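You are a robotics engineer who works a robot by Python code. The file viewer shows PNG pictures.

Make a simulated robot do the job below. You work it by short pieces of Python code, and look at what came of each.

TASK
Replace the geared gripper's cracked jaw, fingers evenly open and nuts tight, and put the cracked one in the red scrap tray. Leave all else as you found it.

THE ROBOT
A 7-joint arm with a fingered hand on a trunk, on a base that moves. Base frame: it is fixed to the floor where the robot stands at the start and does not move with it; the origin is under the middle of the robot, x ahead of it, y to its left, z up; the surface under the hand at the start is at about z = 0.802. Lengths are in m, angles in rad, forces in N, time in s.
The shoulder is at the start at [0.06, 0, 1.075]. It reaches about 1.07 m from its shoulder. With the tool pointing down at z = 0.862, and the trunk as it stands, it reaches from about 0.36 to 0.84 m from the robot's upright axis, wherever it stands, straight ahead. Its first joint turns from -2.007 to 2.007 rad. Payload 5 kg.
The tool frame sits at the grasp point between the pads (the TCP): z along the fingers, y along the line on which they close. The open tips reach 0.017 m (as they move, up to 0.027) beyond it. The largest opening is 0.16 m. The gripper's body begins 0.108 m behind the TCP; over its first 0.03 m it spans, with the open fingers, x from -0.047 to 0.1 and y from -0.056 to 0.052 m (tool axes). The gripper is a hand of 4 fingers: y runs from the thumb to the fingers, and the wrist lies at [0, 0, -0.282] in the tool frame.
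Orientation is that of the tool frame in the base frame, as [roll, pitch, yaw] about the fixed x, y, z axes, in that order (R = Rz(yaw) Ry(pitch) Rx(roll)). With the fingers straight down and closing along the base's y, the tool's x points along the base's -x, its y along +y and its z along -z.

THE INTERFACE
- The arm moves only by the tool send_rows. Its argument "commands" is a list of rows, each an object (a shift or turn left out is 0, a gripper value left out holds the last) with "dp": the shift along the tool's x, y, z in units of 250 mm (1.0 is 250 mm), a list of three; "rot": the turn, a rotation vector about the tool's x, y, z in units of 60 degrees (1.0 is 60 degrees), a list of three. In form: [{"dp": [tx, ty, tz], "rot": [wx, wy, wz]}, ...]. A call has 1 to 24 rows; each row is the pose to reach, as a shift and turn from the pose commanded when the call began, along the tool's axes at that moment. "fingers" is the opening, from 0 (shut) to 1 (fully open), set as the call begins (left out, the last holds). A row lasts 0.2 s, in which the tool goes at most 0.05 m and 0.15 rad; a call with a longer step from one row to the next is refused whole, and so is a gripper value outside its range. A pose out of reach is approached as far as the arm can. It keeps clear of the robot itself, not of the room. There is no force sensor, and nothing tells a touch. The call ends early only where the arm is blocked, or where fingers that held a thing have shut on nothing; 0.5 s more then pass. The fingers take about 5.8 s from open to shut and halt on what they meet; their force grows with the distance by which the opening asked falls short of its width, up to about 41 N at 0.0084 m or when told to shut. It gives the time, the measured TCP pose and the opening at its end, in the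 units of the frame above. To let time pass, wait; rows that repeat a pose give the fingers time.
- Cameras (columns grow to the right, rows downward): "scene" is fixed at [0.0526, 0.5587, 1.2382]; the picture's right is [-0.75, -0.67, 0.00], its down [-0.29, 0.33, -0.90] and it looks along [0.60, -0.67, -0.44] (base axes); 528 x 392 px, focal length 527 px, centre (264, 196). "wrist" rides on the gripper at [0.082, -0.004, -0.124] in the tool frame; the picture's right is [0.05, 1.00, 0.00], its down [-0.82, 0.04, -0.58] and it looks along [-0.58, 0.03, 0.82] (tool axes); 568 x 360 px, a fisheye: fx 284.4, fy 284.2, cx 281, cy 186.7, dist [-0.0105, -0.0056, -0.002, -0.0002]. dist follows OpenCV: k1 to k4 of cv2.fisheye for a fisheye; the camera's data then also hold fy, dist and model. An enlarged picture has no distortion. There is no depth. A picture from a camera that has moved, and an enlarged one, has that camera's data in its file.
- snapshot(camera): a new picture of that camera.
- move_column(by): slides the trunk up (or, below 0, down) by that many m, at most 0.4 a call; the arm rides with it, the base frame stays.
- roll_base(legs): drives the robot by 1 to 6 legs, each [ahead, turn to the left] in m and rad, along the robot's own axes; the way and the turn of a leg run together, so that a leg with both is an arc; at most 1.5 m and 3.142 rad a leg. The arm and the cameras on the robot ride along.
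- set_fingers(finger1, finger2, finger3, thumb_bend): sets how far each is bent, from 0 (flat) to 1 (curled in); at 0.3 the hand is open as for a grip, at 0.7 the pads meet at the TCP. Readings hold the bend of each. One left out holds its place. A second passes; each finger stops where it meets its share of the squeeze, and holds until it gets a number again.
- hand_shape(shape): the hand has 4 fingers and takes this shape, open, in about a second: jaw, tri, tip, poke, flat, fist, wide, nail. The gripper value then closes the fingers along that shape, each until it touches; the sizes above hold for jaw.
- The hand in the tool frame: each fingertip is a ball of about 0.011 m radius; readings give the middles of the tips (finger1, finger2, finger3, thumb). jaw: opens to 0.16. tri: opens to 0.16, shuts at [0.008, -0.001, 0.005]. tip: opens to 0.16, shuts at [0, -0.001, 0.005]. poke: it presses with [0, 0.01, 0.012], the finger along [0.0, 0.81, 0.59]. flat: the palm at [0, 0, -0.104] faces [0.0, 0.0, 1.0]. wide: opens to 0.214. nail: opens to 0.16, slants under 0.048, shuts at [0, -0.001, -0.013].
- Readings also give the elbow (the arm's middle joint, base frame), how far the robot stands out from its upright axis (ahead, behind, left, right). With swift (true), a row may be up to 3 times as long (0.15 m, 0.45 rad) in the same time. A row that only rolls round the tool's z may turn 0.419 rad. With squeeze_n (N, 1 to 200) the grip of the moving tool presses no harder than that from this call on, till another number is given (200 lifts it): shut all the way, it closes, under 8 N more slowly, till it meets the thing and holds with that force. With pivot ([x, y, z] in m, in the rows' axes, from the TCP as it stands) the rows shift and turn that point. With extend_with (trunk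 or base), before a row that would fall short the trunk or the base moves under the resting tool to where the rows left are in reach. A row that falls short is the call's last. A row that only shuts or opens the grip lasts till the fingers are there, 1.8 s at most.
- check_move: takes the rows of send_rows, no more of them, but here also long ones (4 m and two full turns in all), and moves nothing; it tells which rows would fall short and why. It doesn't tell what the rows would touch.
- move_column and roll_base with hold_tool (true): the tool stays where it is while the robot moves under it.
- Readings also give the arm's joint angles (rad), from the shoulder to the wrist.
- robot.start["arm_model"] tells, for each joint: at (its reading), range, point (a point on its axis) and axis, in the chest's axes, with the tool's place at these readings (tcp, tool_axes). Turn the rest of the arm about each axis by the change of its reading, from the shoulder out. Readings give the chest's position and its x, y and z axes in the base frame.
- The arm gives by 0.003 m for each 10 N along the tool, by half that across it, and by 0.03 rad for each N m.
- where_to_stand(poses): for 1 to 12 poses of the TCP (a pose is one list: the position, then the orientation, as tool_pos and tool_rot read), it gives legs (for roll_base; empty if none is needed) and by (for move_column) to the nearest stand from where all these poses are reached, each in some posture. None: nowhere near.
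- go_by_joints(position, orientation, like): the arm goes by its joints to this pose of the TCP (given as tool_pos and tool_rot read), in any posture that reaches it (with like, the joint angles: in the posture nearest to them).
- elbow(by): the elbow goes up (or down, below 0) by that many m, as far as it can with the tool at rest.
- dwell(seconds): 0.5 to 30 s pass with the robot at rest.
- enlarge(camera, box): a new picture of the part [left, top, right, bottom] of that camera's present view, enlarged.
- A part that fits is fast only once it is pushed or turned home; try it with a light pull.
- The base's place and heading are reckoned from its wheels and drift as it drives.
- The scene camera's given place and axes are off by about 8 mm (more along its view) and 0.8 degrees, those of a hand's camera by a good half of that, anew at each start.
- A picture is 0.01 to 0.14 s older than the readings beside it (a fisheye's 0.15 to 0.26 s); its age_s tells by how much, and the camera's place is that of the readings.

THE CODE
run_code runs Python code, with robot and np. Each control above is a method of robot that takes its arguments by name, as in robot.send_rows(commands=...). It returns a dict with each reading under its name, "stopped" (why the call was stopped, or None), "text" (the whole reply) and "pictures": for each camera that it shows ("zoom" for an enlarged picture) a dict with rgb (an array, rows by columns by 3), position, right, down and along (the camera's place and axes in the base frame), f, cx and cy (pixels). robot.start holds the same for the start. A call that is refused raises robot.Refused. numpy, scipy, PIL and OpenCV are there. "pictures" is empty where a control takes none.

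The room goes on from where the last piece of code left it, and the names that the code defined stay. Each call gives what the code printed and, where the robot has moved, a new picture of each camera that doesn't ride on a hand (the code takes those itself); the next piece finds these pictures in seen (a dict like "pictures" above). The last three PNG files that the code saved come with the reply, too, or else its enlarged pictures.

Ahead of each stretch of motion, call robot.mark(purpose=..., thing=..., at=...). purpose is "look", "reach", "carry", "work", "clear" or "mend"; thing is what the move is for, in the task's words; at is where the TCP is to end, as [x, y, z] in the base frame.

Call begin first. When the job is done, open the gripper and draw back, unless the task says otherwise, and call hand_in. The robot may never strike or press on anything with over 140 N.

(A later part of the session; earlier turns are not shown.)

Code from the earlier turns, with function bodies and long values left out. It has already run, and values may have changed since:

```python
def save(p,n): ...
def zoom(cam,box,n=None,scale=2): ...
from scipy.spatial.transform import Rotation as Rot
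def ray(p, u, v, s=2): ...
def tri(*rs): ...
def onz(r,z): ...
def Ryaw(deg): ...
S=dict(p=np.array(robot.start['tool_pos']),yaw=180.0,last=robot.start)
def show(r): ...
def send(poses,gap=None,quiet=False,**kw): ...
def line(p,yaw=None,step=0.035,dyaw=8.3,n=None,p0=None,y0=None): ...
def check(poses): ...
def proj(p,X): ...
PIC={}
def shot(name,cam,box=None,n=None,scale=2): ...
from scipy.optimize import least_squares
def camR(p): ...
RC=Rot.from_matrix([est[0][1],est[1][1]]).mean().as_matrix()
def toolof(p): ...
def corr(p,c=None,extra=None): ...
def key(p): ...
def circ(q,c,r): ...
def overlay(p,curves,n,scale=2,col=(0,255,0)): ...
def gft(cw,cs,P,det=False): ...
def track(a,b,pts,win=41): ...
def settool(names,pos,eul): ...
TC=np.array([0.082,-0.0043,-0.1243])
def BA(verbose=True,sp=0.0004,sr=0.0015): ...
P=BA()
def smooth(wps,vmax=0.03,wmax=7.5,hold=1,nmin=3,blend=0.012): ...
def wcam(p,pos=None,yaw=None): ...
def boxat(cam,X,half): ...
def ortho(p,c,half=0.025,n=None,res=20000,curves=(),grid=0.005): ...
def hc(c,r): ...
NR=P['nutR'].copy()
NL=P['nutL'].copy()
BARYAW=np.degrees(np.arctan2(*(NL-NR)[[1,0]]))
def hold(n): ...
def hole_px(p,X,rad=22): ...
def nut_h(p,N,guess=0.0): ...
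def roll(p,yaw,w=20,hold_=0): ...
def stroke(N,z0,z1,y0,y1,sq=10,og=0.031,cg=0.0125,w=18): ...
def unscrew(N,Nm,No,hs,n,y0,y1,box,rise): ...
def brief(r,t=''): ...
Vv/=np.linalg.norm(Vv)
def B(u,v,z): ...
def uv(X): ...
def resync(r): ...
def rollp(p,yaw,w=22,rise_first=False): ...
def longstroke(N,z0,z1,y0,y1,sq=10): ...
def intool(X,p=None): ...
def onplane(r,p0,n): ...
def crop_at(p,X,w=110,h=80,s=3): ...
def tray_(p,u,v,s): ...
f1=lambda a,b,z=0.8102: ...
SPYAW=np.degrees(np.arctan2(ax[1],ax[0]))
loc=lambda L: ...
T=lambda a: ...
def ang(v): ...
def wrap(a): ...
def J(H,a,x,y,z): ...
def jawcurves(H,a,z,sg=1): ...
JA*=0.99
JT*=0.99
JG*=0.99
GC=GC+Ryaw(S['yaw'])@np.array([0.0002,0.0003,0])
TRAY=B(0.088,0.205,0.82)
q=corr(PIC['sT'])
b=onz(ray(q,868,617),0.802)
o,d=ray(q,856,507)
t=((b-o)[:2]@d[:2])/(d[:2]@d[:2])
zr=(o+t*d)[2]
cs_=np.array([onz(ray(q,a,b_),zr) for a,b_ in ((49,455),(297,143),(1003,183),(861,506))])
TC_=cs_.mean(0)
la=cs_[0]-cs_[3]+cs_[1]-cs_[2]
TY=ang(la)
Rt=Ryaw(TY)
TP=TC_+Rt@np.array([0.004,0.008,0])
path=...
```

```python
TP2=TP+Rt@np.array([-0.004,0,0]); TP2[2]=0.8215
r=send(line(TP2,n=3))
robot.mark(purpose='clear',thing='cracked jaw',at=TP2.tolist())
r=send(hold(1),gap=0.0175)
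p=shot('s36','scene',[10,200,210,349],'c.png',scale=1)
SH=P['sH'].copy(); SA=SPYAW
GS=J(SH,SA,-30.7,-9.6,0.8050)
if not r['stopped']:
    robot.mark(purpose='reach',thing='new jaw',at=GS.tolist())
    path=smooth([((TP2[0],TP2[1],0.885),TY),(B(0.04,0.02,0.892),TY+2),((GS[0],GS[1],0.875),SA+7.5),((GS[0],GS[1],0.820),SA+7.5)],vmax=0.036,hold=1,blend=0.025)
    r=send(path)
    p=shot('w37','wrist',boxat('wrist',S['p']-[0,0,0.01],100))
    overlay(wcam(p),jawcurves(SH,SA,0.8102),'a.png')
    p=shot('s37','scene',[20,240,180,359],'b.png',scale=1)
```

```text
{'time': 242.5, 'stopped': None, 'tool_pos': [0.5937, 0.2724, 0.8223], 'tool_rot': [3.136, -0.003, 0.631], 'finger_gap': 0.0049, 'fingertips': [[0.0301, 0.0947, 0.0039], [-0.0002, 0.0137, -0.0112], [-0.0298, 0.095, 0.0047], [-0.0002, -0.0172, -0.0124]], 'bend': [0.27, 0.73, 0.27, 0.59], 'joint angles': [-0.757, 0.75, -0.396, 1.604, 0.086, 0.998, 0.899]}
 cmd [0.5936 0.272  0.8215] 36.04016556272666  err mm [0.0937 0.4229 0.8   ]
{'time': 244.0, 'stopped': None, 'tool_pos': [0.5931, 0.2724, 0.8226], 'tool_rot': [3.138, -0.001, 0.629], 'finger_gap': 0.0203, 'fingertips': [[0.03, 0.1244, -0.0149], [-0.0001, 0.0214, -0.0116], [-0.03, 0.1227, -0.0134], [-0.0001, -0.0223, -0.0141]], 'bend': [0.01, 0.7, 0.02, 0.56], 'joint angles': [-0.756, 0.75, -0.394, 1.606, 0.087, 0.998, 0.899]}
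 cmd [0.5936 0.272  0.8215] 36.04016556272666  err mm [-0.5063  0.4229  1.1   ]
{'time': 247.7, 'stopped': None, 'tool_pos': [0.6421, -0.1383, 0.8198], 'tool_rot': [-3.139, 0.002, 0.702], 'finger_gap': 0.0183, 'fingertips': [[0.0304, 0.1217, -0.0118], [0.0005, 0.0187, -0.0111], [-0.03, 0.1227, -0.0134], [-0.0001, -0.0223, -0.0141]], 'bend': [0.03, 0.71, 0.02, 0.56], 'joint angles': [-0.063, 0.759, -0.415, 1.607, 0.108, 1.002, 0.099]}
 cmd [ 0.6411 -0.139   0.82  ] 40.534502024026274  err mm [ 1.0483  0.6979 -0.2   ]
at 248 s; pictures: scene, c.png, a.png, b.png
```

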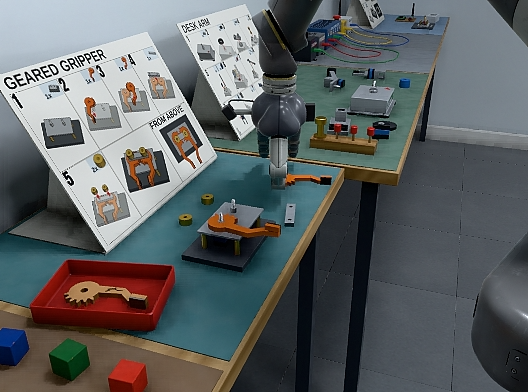

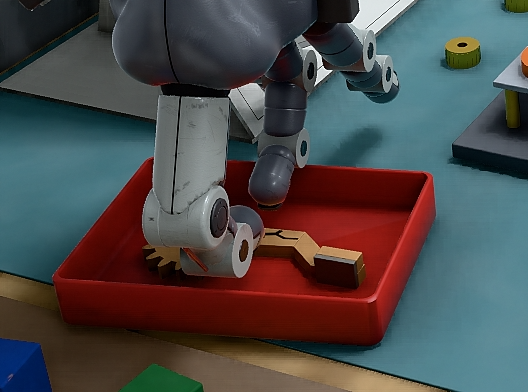

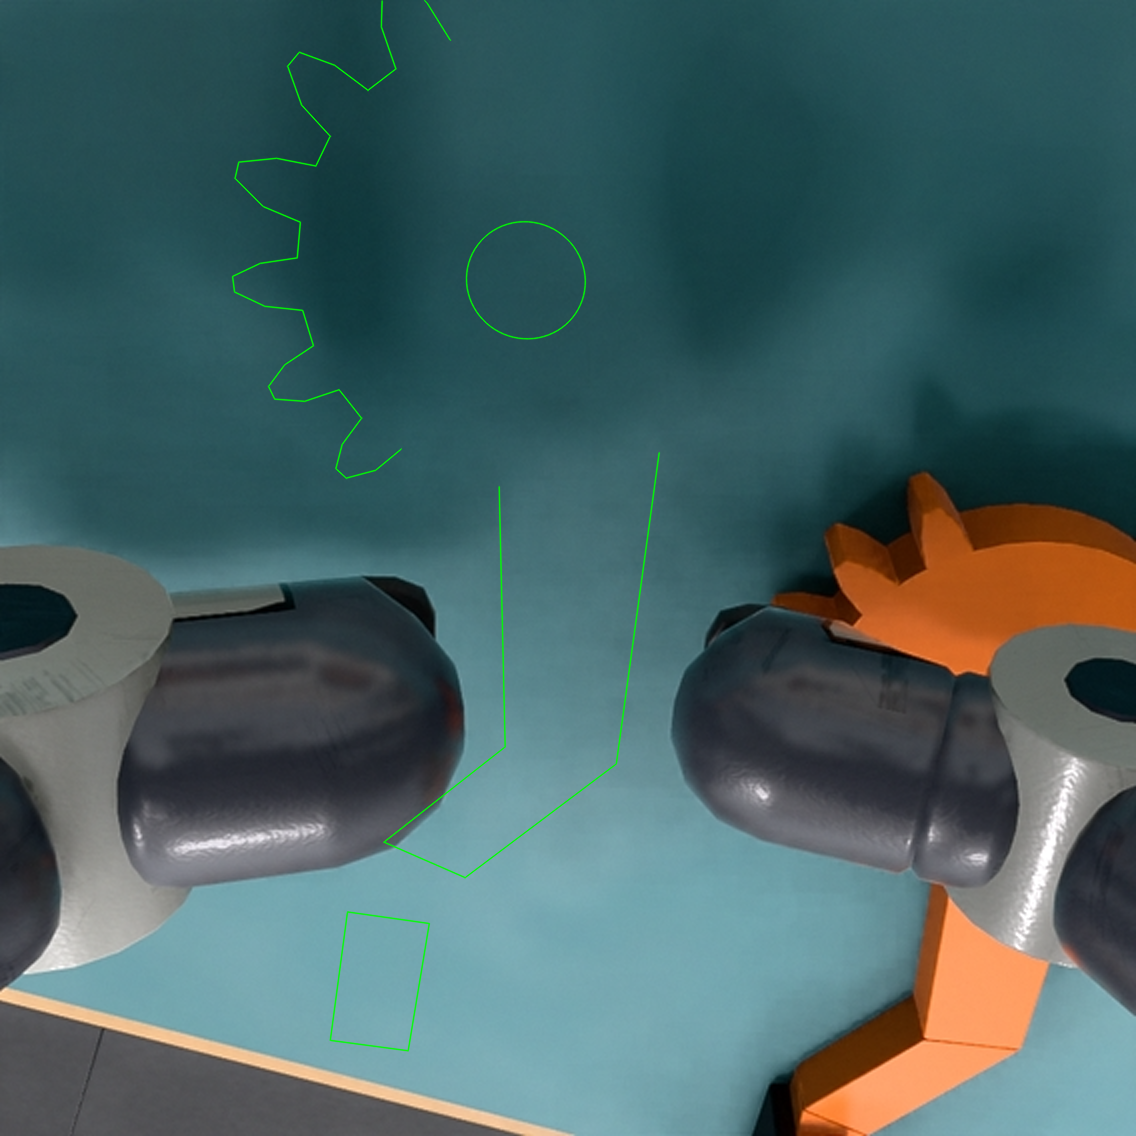

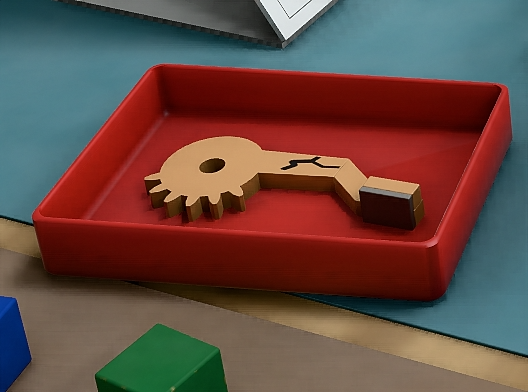

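```python
p=shot('w37f','wrist',None,'a.png')
p=shot('w37z','wrist',[280,140,460,320],'b.png')
p=shot('s37b','scene',[255,145,343,211],'c.png')
for pp,y in path: print(uv(pp),round(y,1))
```

```text
[0.0928 0.1923 0.843 ] 36.0
[0.0913 0.1874 0.8777] 36.1
[0.0815 0.1554 0.8865] 36.5
[0.071  0.1212 0.8879] 36.9
[0.0605 0.087  0.8893] 37.3
[0.0501 0.0528 0.8907] 37.7
[0.04   0.0185 0.8913] 38.1
[ 0.0316 -0.0162  0.8893] 38.4
[ 0.0235 -0.051   0.8867] 38.8
[ 0.0154 -0.0858  0.8841] 39.2
[ 0.0073 -0.1206  0.8815] 39.6
[-0.0008 -0.1553  0.8789] 40.0
[-0.0089 -0.19    0.8757] 40.3
[-0.013  -0.2076  0.8486] 40.5
[-0.013  -0.2076  0.8272] 40.5
[-0.013  -0.2076  0.82  ] 40.5
[-0.013  -0.2076  0.82  ] 40.5
at 248 s; pictures: a.png, b.png, c.png
```

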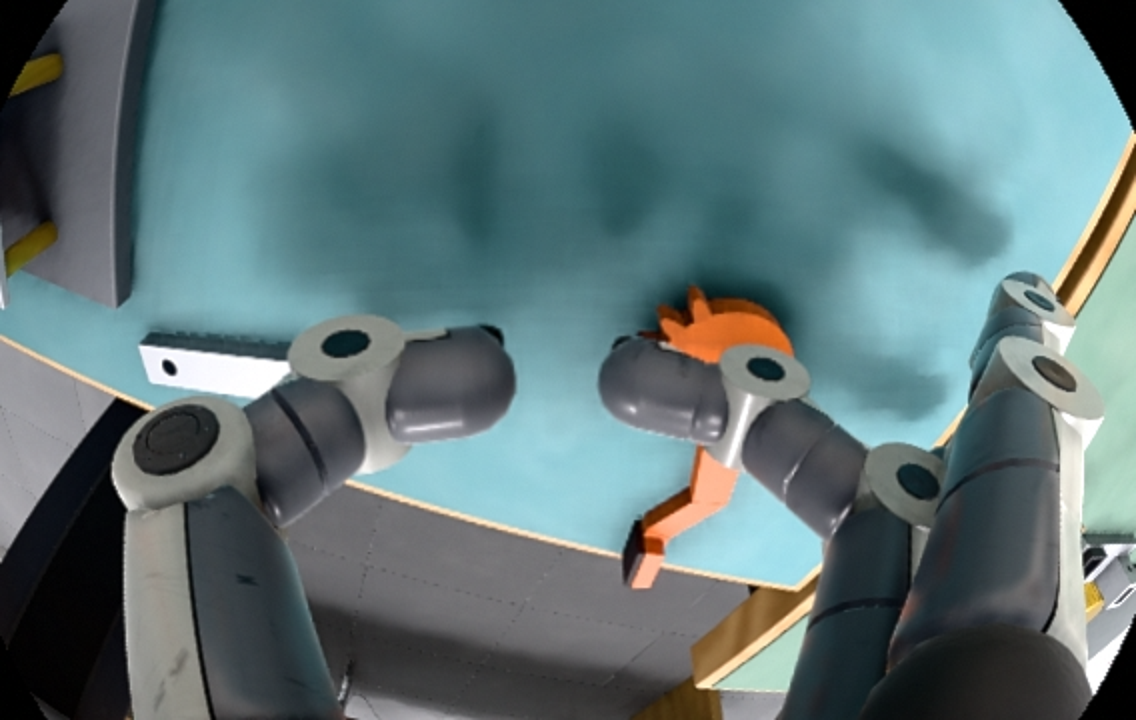

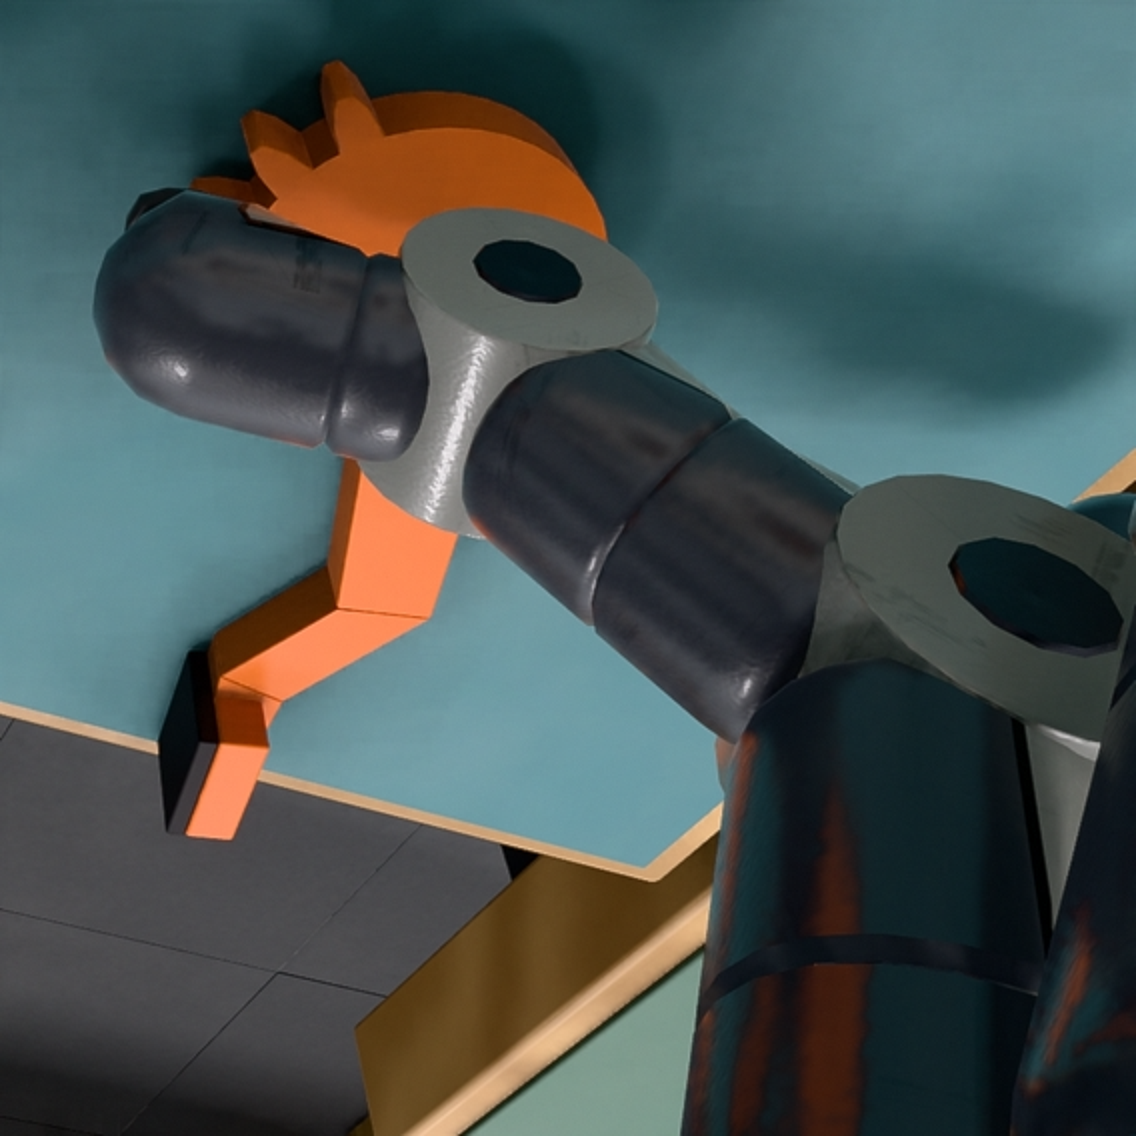

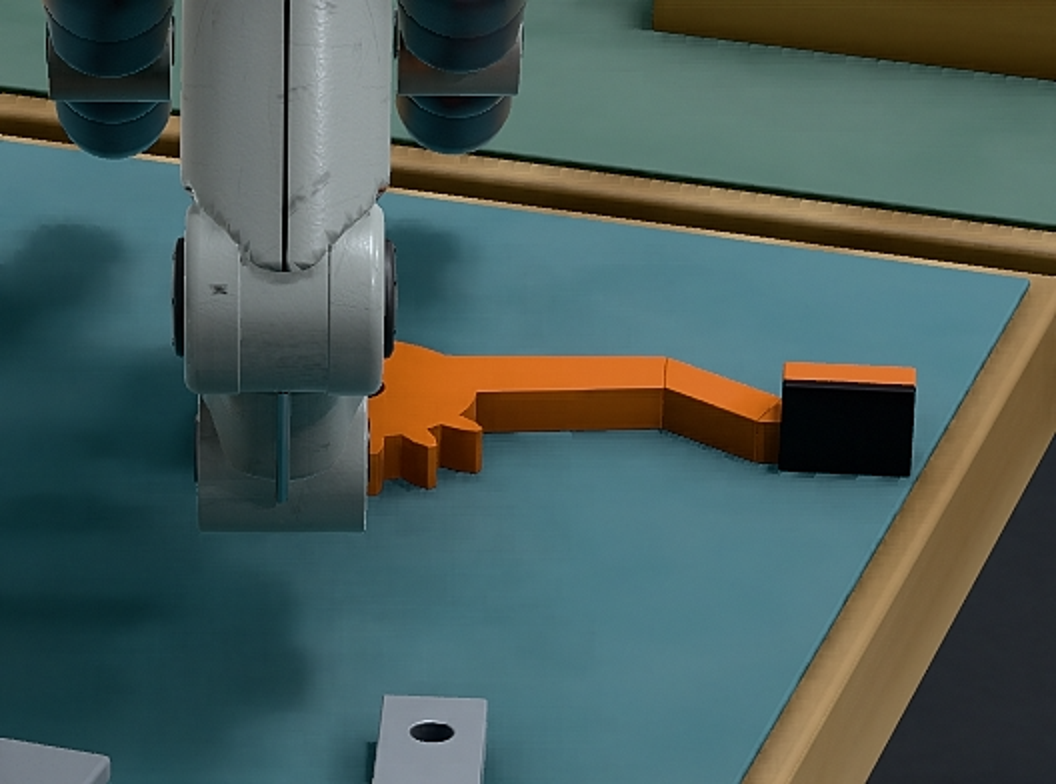

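```python
def fitjaw(q,obs,z,H0,a0,s=2):
    def f(x): return np.concatenate([(proj(q,J(x[:2],x[2],l[0],l[1],z+dz))[0]+0.5)*s-0.5-np.array(px) for l,dz,px in obs])
    r=least_squares(f,[H0[0],H0[1],a0],x_scale=[.001,.001,1]); print('res',r.fun.round(1)); return np.r_[r.x[:2],z],r.x[2]
SH,SA=fitjaw(corr(wcam(PIC['w37z'])),[(JA[1],0,(337,609)),(JA[4],0,(430,618)),(JG[35],0,(384,137)),(JG[30],0,(338,154)),(JT[3],.008,(234,839)),(JT[2],.008,(268,746))],0.8101,SH,SA); print(SH,SA)
print(fitjaw(corr(PIC['s37b']),[(JA[1],0,(664,387)),(JA[4],0,(666,358)),(JA[0],0,(477,392)),(JT[3],.008,(915,368)),(JT[2],.008,(785,363))],0.8101,SH,SA))
GS=J(SH,SA,-30.7,-9.6,0.8050); print(GS,uv(GS))
robot.mark(purpose='reach',thing='new jaw (at its new place)',at=GS.tolist())
r=send(smooth([((S['p']+GS)/2*[1,1,0]+[0,0,0.825],(S['yaw']+SA+7.5)/2),((GS[0],GS[1],0.818),SA+7.5)],vmax=0.018,hold=1,blend=0.012))
p=shot('w38','wrist',boxat('wrist',S['p']-[0,0,0.01],100))
overlay(wcam(p),jawcurves(SH,SA,0.8101),'a.png')
```

```text
res [ 0.4 -1.4 -2.4 -0.5  0.5 -2.  -0.2  0.6 -0.8  1.8  2.4  3.1]
[ 0.6625 -0.1826  0.8101] 35.18715835042951
res [-0.1  0.8  0.9  0.4  2.1  0.4 -2.2 -0.3 -0.6 -0.9]
(array([ 0.6609, -0.1836,  0.8101]), np.float64(35.089620540757096))
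[ 0.643  -0.2081  0.805 ] [-0.0364 -0.2727  0.805 ]
{'time': 249.2, 'stopped': None, 'tool_pos': [0.6424, -0.2071, 0.8168], 'tool_rot': [-3.137, 0.001, 0.742], 'finger_gap': 0.0183, 'fingertips': [[0.0304, 0.1217, -0.0118], [0.0005, 0.0187, -0.0111], [-0.03, 0.1227, -0.0134], [-0.0001, -0.0223, -0.0141]], 'bend': [0.03, 0.71, 0.02, 0.56], 'joint angles': [0.07, 0.806, -0.398, 1.52, 0.087, 1.047, -0.044]}
 cmd [ 0.643  -0.2081  0.818 ] 42.68715835042951  err mm [-0.5792  1.0041 -1.2   ]
at 249 s; pictures: scene, a.png
```

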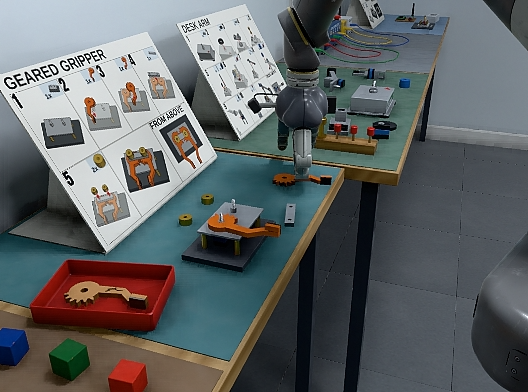

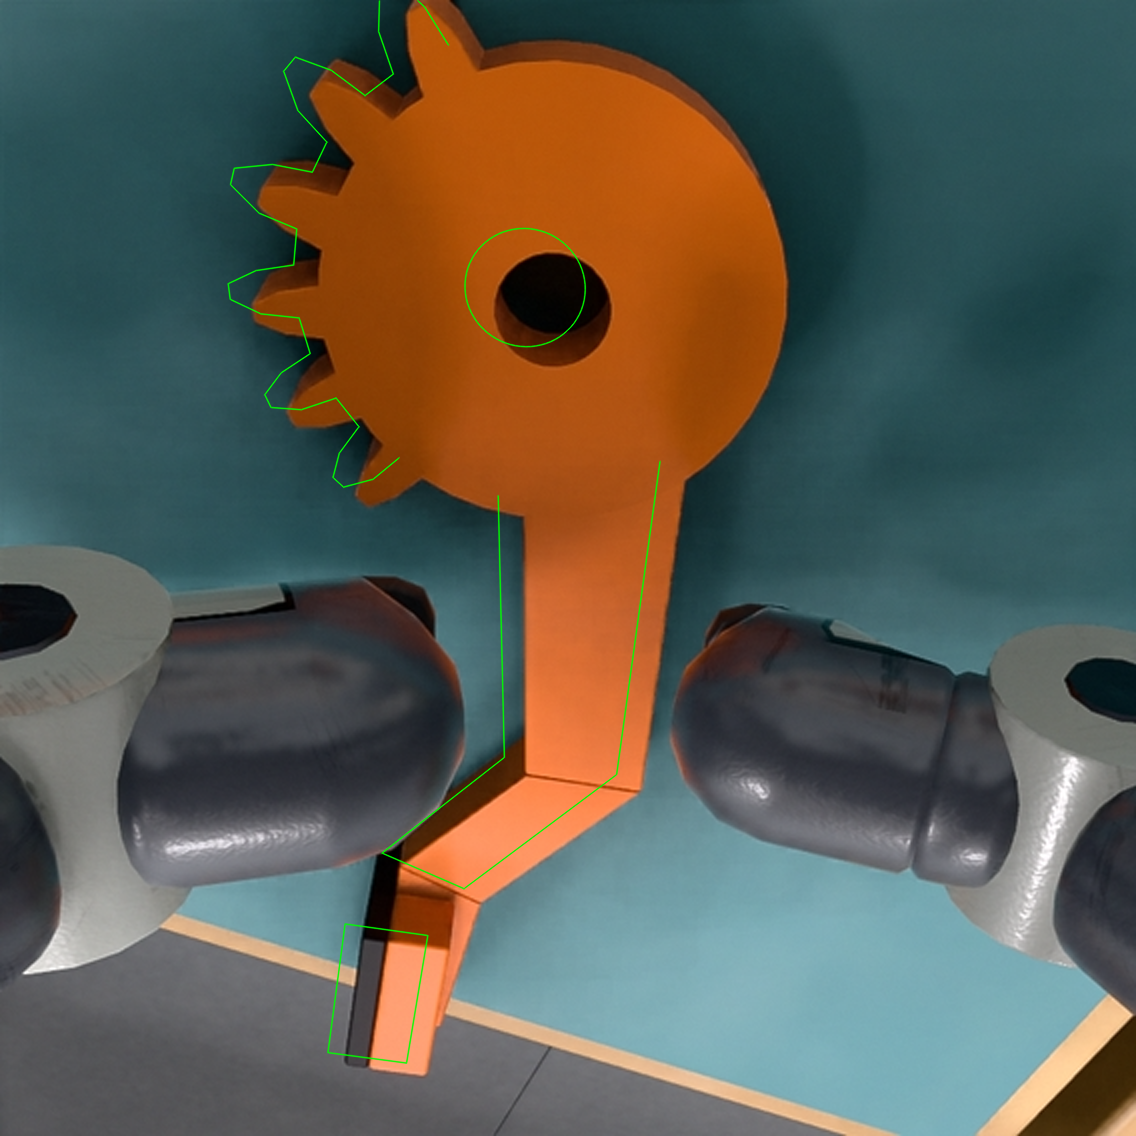

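```python
r=robot.dwell(seconds=0.5); show(r)
p=shot('w38b','wrist',boxat('wrist',S['p']-[0,0,0.01],100))
pts=[(553,309),(525,517),(685,481),(526,775),(640,791),(423,479)]
t=track('w38','w38b',pts,31); print(t-pts)
SH,SA=fitjaw(corr(wcam(p)),[(l,0,x) for l,x in zip([(0,0),JA[0],JA[5],JA[1],JA[4],JG[0]],t)],0.8101,SH,SA); print(SH,SA)
overlay(wcam(p),jawcurves(SH,SA,0.8101),'a.png')
GS=J(SH,SA,-30.7,-9.3,0.8052); print(GS,intool(GS)*1000)
```

```text
{'time': 249.7, 'stopped': None, 'tool_pos': [0.6424, -0.2068, 0.817], 'tool_rot': [-3.138, 0.001, 0.74], 'finger_gap': 0.0183, 'fingertips': [[0.0304, 0.1217, -0.0118], [0.0005, 0.0187, -0.0111], [-0.03, 0.1227, -0.0134], [-0.0001, -0.0223, -0.0141]], 'bend': [0.03, 0.71, 0.02, 0.56], 'joint angles': [0.068, 0.805, -0.4, 1.522, 0.087, 1.045, -0.042]}
[[-13.9022 -10.7686]
 [-12.8729  -7.6643]
 [-11.2571  -9.2439]
 [-12.0284  -4.5858]
 [-10.1957  -4.5078]
 [-14.4703  -8.912 ]]
res [-0.8  4.8 -1.3 -2.1 -1.8  1.2  2.1 -3.9 -2.1 -3.1  4.   0.1]
[ 0.6625 -0.1843  0.8101] 35.31818385940534
[ 0.6428 -0.2097  0.8052] [-1.1862  1.0101 12.8   ]
at 250 s; pictures: scene, a.png
```

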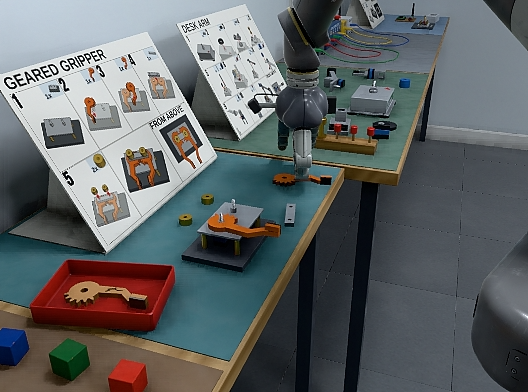

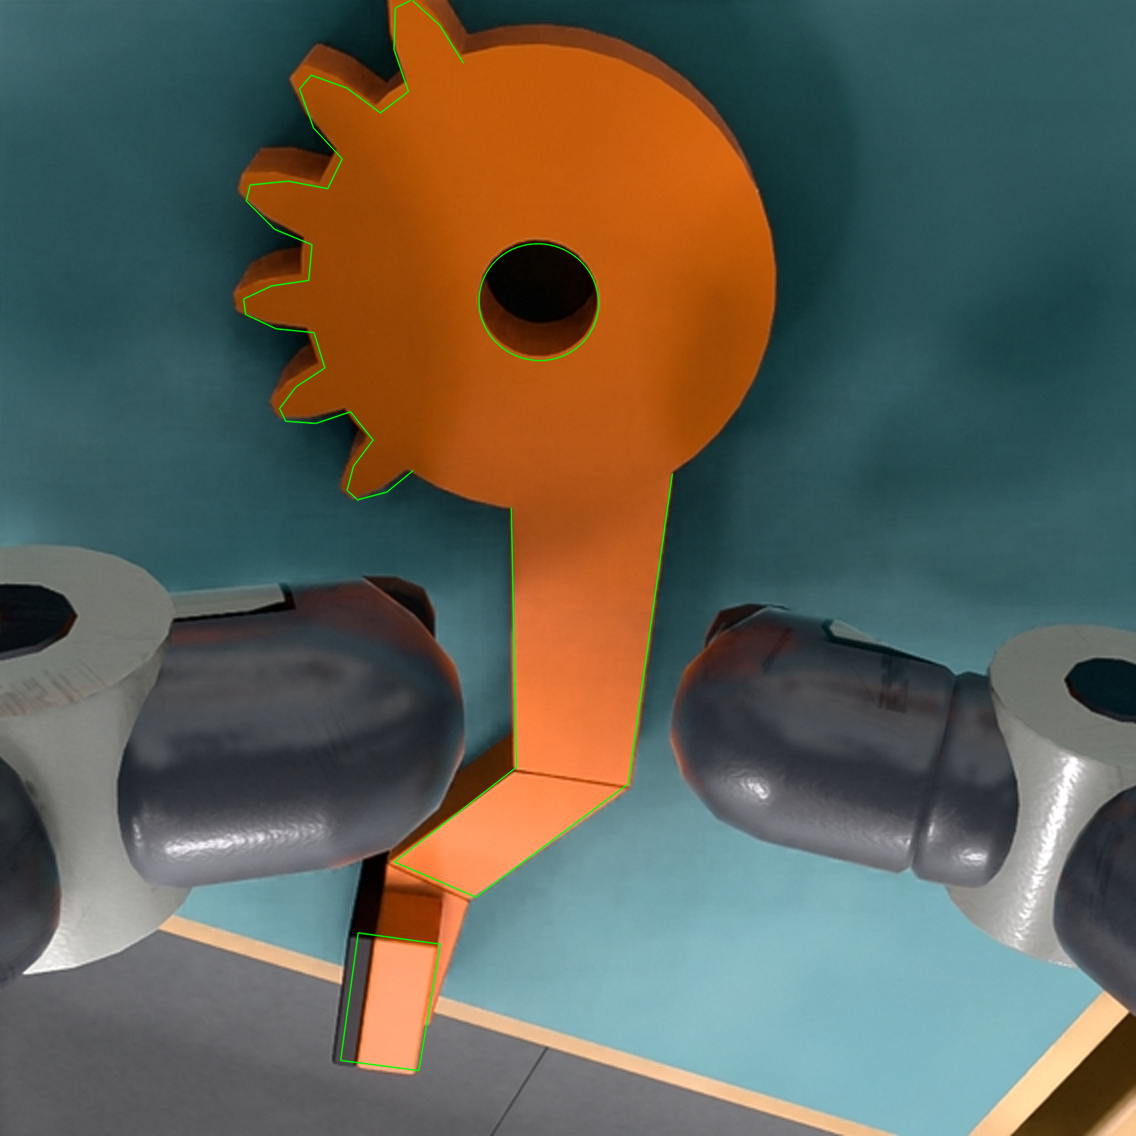

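```python
JA/=0.995;JT/=0.995;JG/=0.995
GS=S['p']+Ryaw(S['yaw'])@np.array([-0.0007,0.0008,0.0125])
r=send(line(GS,n=3))
r=send(hold(1),gap=0,squeeze_n=14)
OA=1.0
GN=J(NR,BARYAW-90+OA,-30.7,-9.4,0.8488)
robot.mark(purpose='carry',thing='new jaw, onto its pin',at=GN.tolist())
r=send([(GS+[0,0,h],S['yaw']) for h in (0.005,0.013,0.022,0.030)])
p=shot('w39','wrist',boxat('wrist',S['p']+[0,0,0.005],110),'a.png')
p=shot('s39','scene',boxat('scene',S['p'],44),'c.png')
```

```text
{'time': 250.8, 'stopped': None, 'tool_pos': [0.6437, -0.2079, 0.8037], 'tool_rot': [-3.138, 0.001, 0.74], 'finger_gap': 0.0183, 'fingertips': [[0.0304, 0.1217, -0.0118], [0.0005, 0.0187, -0.0111], [-0.03, 0.1227, -0.0134], [-0.0001, -0.0223, -0.0141]], 'bend': [0.03, 0.71, 0.02, 0.56], 'joint angles': [0.075, 0.826, -0.391, 1.518, 0.099, 1.025, -0.04]}
 cmd [ 0.643  -0.2092  0.8055] 42.68715835042951  err mm [ 0.693   1.2668 -1.8   ]
{'time': 252.1, 'stopped': None, 'tool_pos': [0.6441, -0.2084, 0.806], 'tool_rot': [-3.141, 0.002, 0.742], 'finger_gap': 0.0055, 'fingertips': [[0.0306, 0.1139, -0.0063], [-0.0007, 0.0127, -0.0114], [-0.0295, 0.114, -0.0059], [0.0003, -0.0179, -0.0138]], 'bend': [0.12, 0.73, 0.1, 0.59], 'joint angles': [0.073, 0.826, -0.393, 1.518, 0.099, 1.021, -0.038]}
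 cmd [ 0.643  -0.2092  0.8055] 42.68715835042951  err mm [1.093  0.7668 0.5   ]
{'time': 253.4, 'stopped': None, 'tool_pos': [0.6443, -0.2088, 0.8358], 'tool_rot': [-3.14, 0.001, 0.748], 'finger_gap': 0.0047, 'fingertips': [[0.0295, 0.097, 0.0039], [0.0004, 0.0111, -0.0105], [-0.0299, 0.0952, 0.0045], [-0.0002, -0.0176, -0.0142]], 'bend': [0.25, 0.73, 0.27, 0.59], 'joint angles': [0.068, 0.778, -0.403, 1.517, 0.063, 1.077, -0.051]}
 cmd [ 0.643  -0.2092  0.8355] 42.68715835042951  err mm [1.293  0.3668 0.3   ]
at 253 s; pictures: scene, a.png, c.png
```

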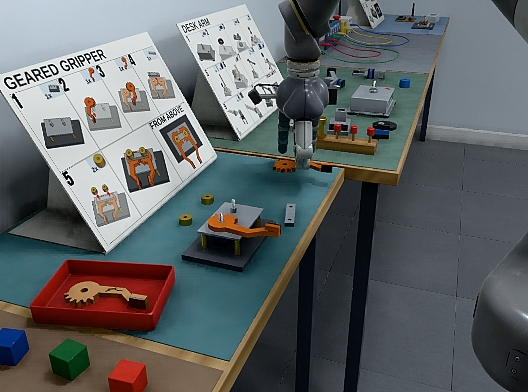

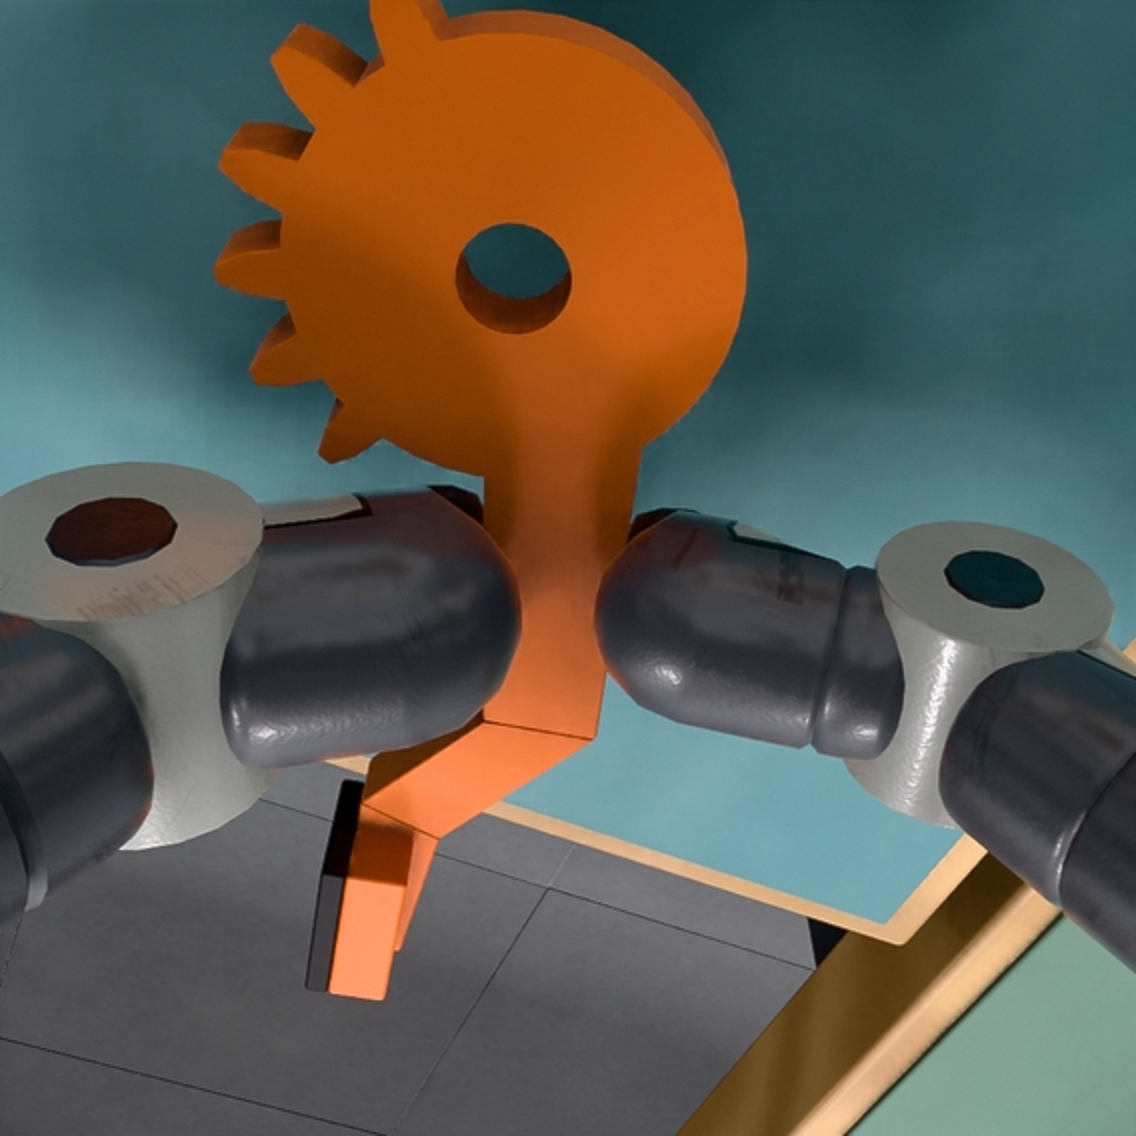

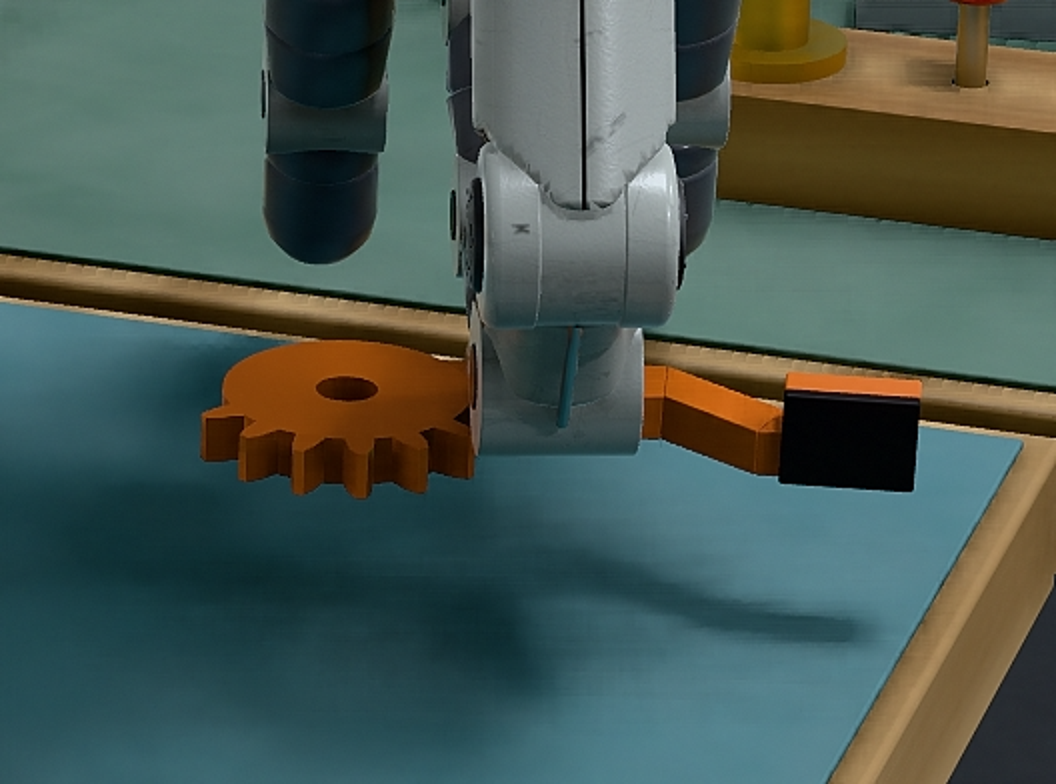

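```python
def toolcam(p):
    q=dict(p); q['position']=TC.copy(); q['right'],q['down'],q['along']=RC.T; return corr(q)
F=np.diag([1.,-1,-1])
def fit6(p,obs,s=2,x0=(0.031,-0.005,-0.005,0,0,0.13)):
    q=toolcam(p); L=np.array([[l[0]/1000,l[1]/1000,dz] for l,dz,_ in obs]); U=np.array([px for _,_,px in obs])
    def f(x): return (((proj(q,x[:3]+L@(Rot.from_rotvec(x[3:]).as_matrix()@F).T)+0.5)*s-0.5)-U).ravel()
    r=least_squares(f,x0,x_scale=[.001]*3+[.02]*3); print('t mm',r.x[:3]*1000,'rot deg',np.degrees(r.x[3:]),'rms',r.fun.std().round(2)); return r.x
on=[((0,0),0,(513.5,278)),(JA[0],0,(484,477)),(JA[5],0,(641,447)),(JA[1],0,(484,722)),(JA[4],0,(596,739)),(JA[2],0,(363,803)),(JA[3],0,(439,838)),(JT[3],.008,(383,1000)),(JG[0],0,(384,440)),(JG[35],0,(443,40)),(JG[30],0,(384,65)),(JG[29],0,(356,86)),(JG[24],0,(313,130)),(JG[23],0,(299,160)),(JG[18],0,(281,213)),(JG[17],0,(279,248)),(JG[12],0,(285,301))]
oc=[(l,dz,px) for (l,dz,_),px in zip(on,[(636,311),(610,501),(764,473),(612,741),(722,755),(495,820),(568,853),(519,1008),(511,467),(563,76),(506,101),(478,122),(439,164),(423,195),(408,248),(405,283),(413,334)])]
xn=fit6(PIC['w39'],on); xc=fit6(PIC['w33'],oc)
p=shot('s39g','scene',boxat('scene',B(-0.035,0.02,0.854),44)); overlay(p,jawcurves(NL,BARYAW-90-1.4,0.8539,-1)[::3],'c.png')
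YN=BARYAW-90+1.2+np.degrees(xn[5]); GN=NR-Ryaw(YN)@xn[:3]; GN[2]=0.854+xn[2]; print(YN,GN)
path=smooth([((S['p'][0]-0.005,S['p'][1]+0.015,0.885),S['yaw']-1),((GN[0],GN[1],0.893),YN),((GN[0],GN[1],0.877),YN)],vmax=0.028,hold=3,blend=0.02)
r=send(path)
p=shot('w40','wrist',boxat('wrist',B(-0.005,-0.005,0.868),85),'a.png')
p=shot('s40','scene',boxat('scene',B(-0.02,0,0.864),44),'b.png')
```

```text
t mm [31.9508 -6.3687 -6.4908] rot deg [0.1896 1.7893 9.1983] rms 1.54
t mm [32.4027 -6.2142 -7.394 ] rot deg [0.3392 2.7427 8.582 ] rms 1.53
31.806056014040543 [0.5623 0.0145 0.8475]
{'time': 256.5, 'stopped': None, 'tool_pos': [0.5619, 0.0142, 0.8772], 'tool_rot': [-3.137, -0.002, 0.56], 'finger_gap': 0.0047, 'fingertips': [[0.0295, 0.0938, 0.0052], [-0.0002, 0.013, -0.0116], [-0.0298, 0.0948, 0.0036], [-0.0002, -0.0176, -0.0142]], 'bend': [0.27, 0.73, 0.27, 0.59], 'joint angles': [-0.412, 0.473, -0.463, 1.93, 0.045, 0.939, 0.548]}
 cmd [0.5623 0.0145 0.877 ] 31.806056014040543  err mm [-0.4239 -0.3169  0.2   ]
at 257 s; pictures: scene, c.png, a.png, b.png
```

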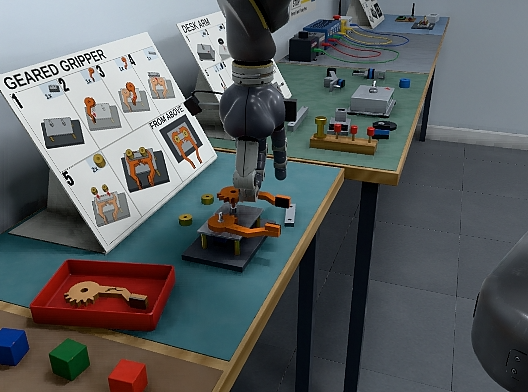

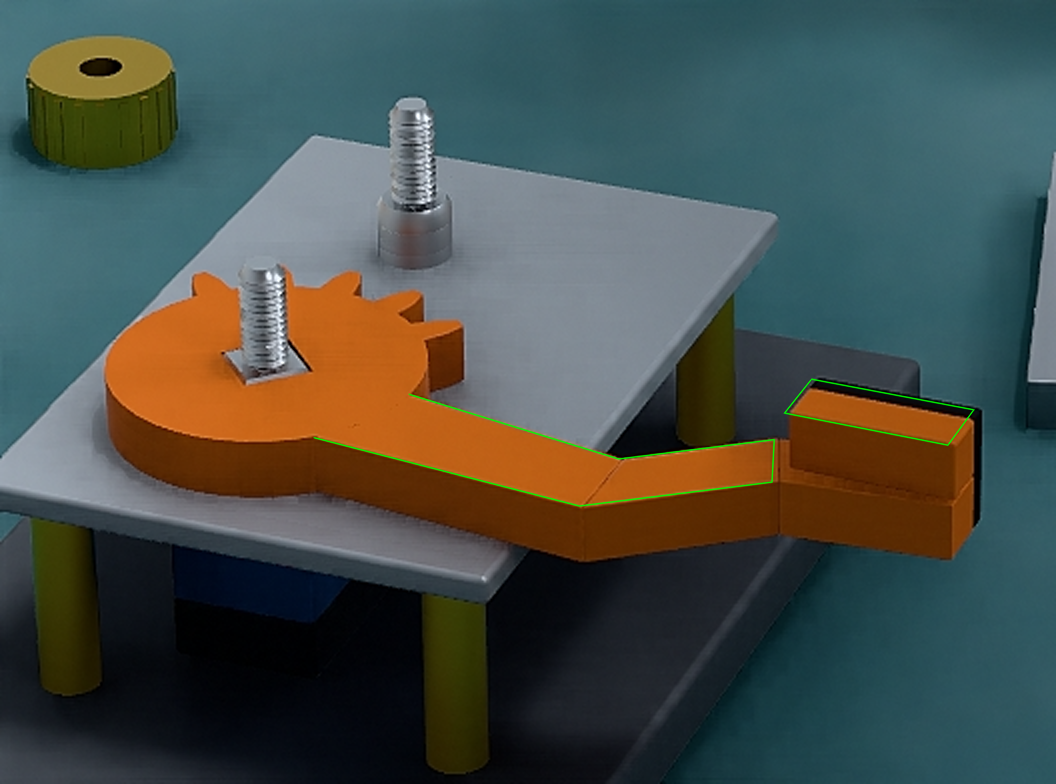

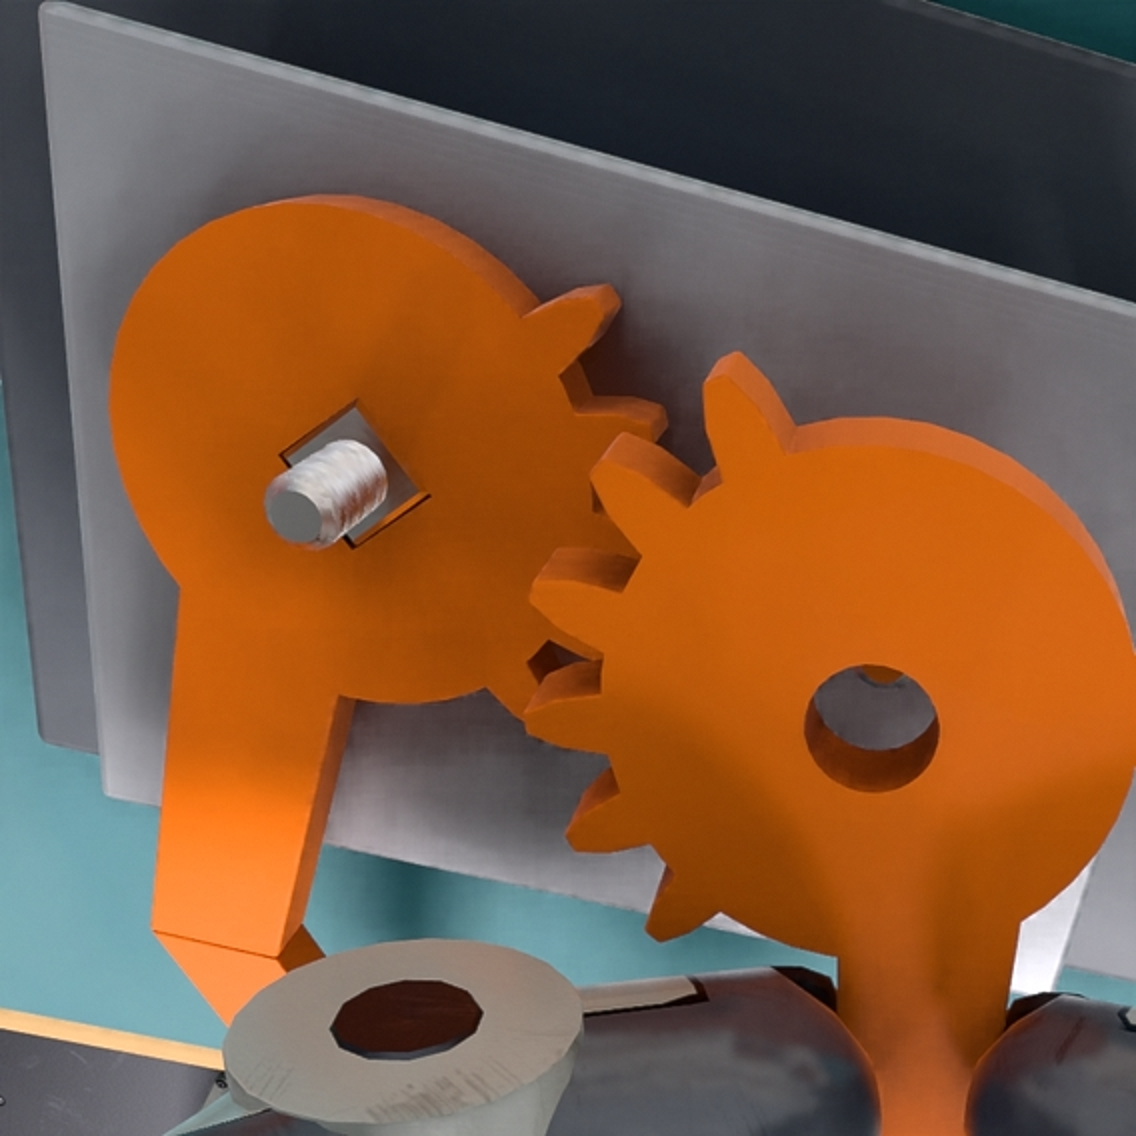

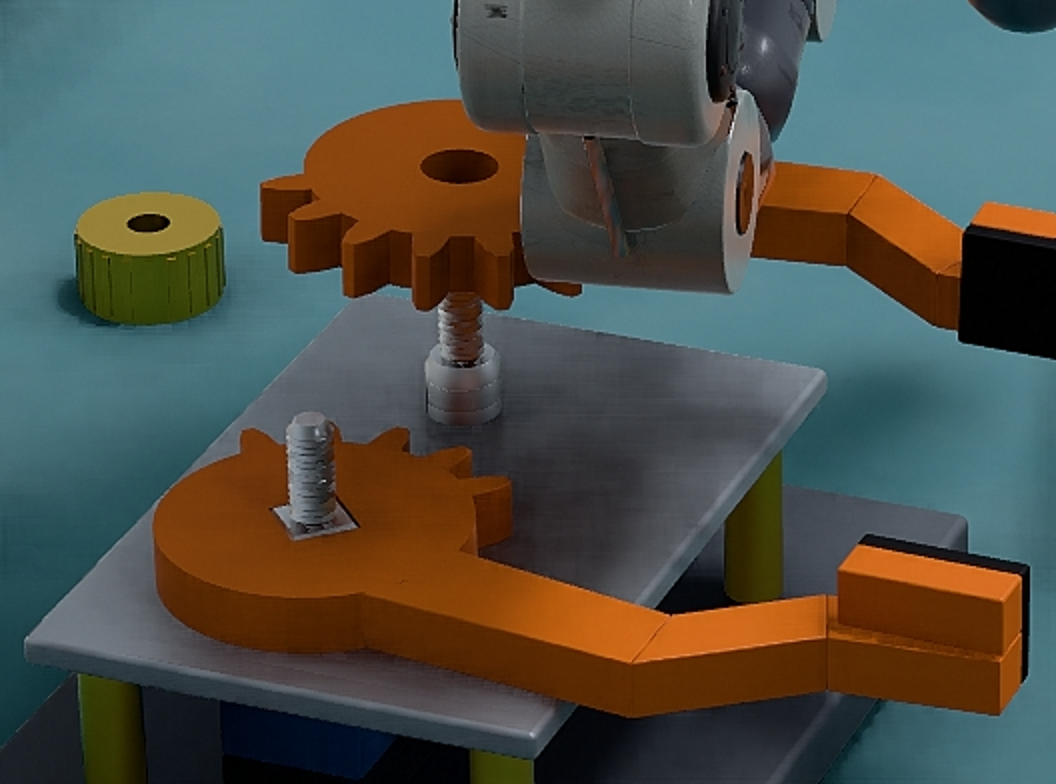

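```python
qw=corr(wcam(PIC['w40'])); q=corr(PIC['s40'])
dL=onz(ray(qw,296,515),0.8685)-NL; print('L stud offset',dL[:2]*1000)
Hh=S['p']+Ryaw(S['yaw'])@xn[:3]; print('hole',(Hh-NR)*1000,(proj(qw,Hh)+.5)*2-.5,(proj(q,Hh)+.5)*2-.5)
Rj=Ryaw(S['yaw'])@Rot.from_rotvec(xn[3:]).as_matrix()@F
for l,dz,px in ((JA[4],0,(877,174)),(JA[1],0,(849,214)),(JT[2],.008,(985,202)),(JG[33],0,(262,184))):
    print(px,(proj(q,Hh+Rj@np.array([l[0]/1000,l[1]/1000,dz]))+.5)*2-.5)
G1=np.array([GN[0]+0.7*dL[0],GN[1]+0.7*dL[1],0.858])
if np.abs(dL[:2]).max()<0.0015:
    r=send(smooth([(G1,YN)],vmax=0.007,hold=2))
    p=shot('w41','wrist',boxat('wrist',B(-0.002,-0.005,0.86),75),'a.png')
    p=shot('s41','scene',boxat('scene',B(-0.02,0,0.864),44),'b.png')
```

```text
L stud offset [ 0.8692 -0.3412]
hole [0.     0.     9.1833] [[870.5957 728.2684]] [[456.1332 157.0341]]
(877, 174) [[870.935 165.792]]
(849, 214) [[839.9866 204.2824]]
(985, 202) [[977.0643 191.4319]]
(262, 184) [[258.5293 171.093 ]]
{'time': 258.3, 'stopped': None, 'tool_pos': [0.5627, 0.0151, 0.8574], 'tool_rot': [-3.139, -0.002, 0.56], 'finger_gap': 0.0047, 'fingertips': [[0.0295, 0.0938, 0.0052], [-0.0002, 0.013, -0.0116], [-0.0298, 0.0948, 0.0036], [-0.0002, -0.0176, -0.0142]], 'bend': [0.27, 0.73, 0.27, 0.59], 'joint angles': [-0.422, 0.51, -0.478, 1.937, 0.098, 0.899, 0.525]}
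 cmd [0.5629 0.0143 0.858 ] 31.806056014040543  err mm [-0.2324  0.822  -0.6   ]
at 258 s; pictures: scene, a.png, b.png
```

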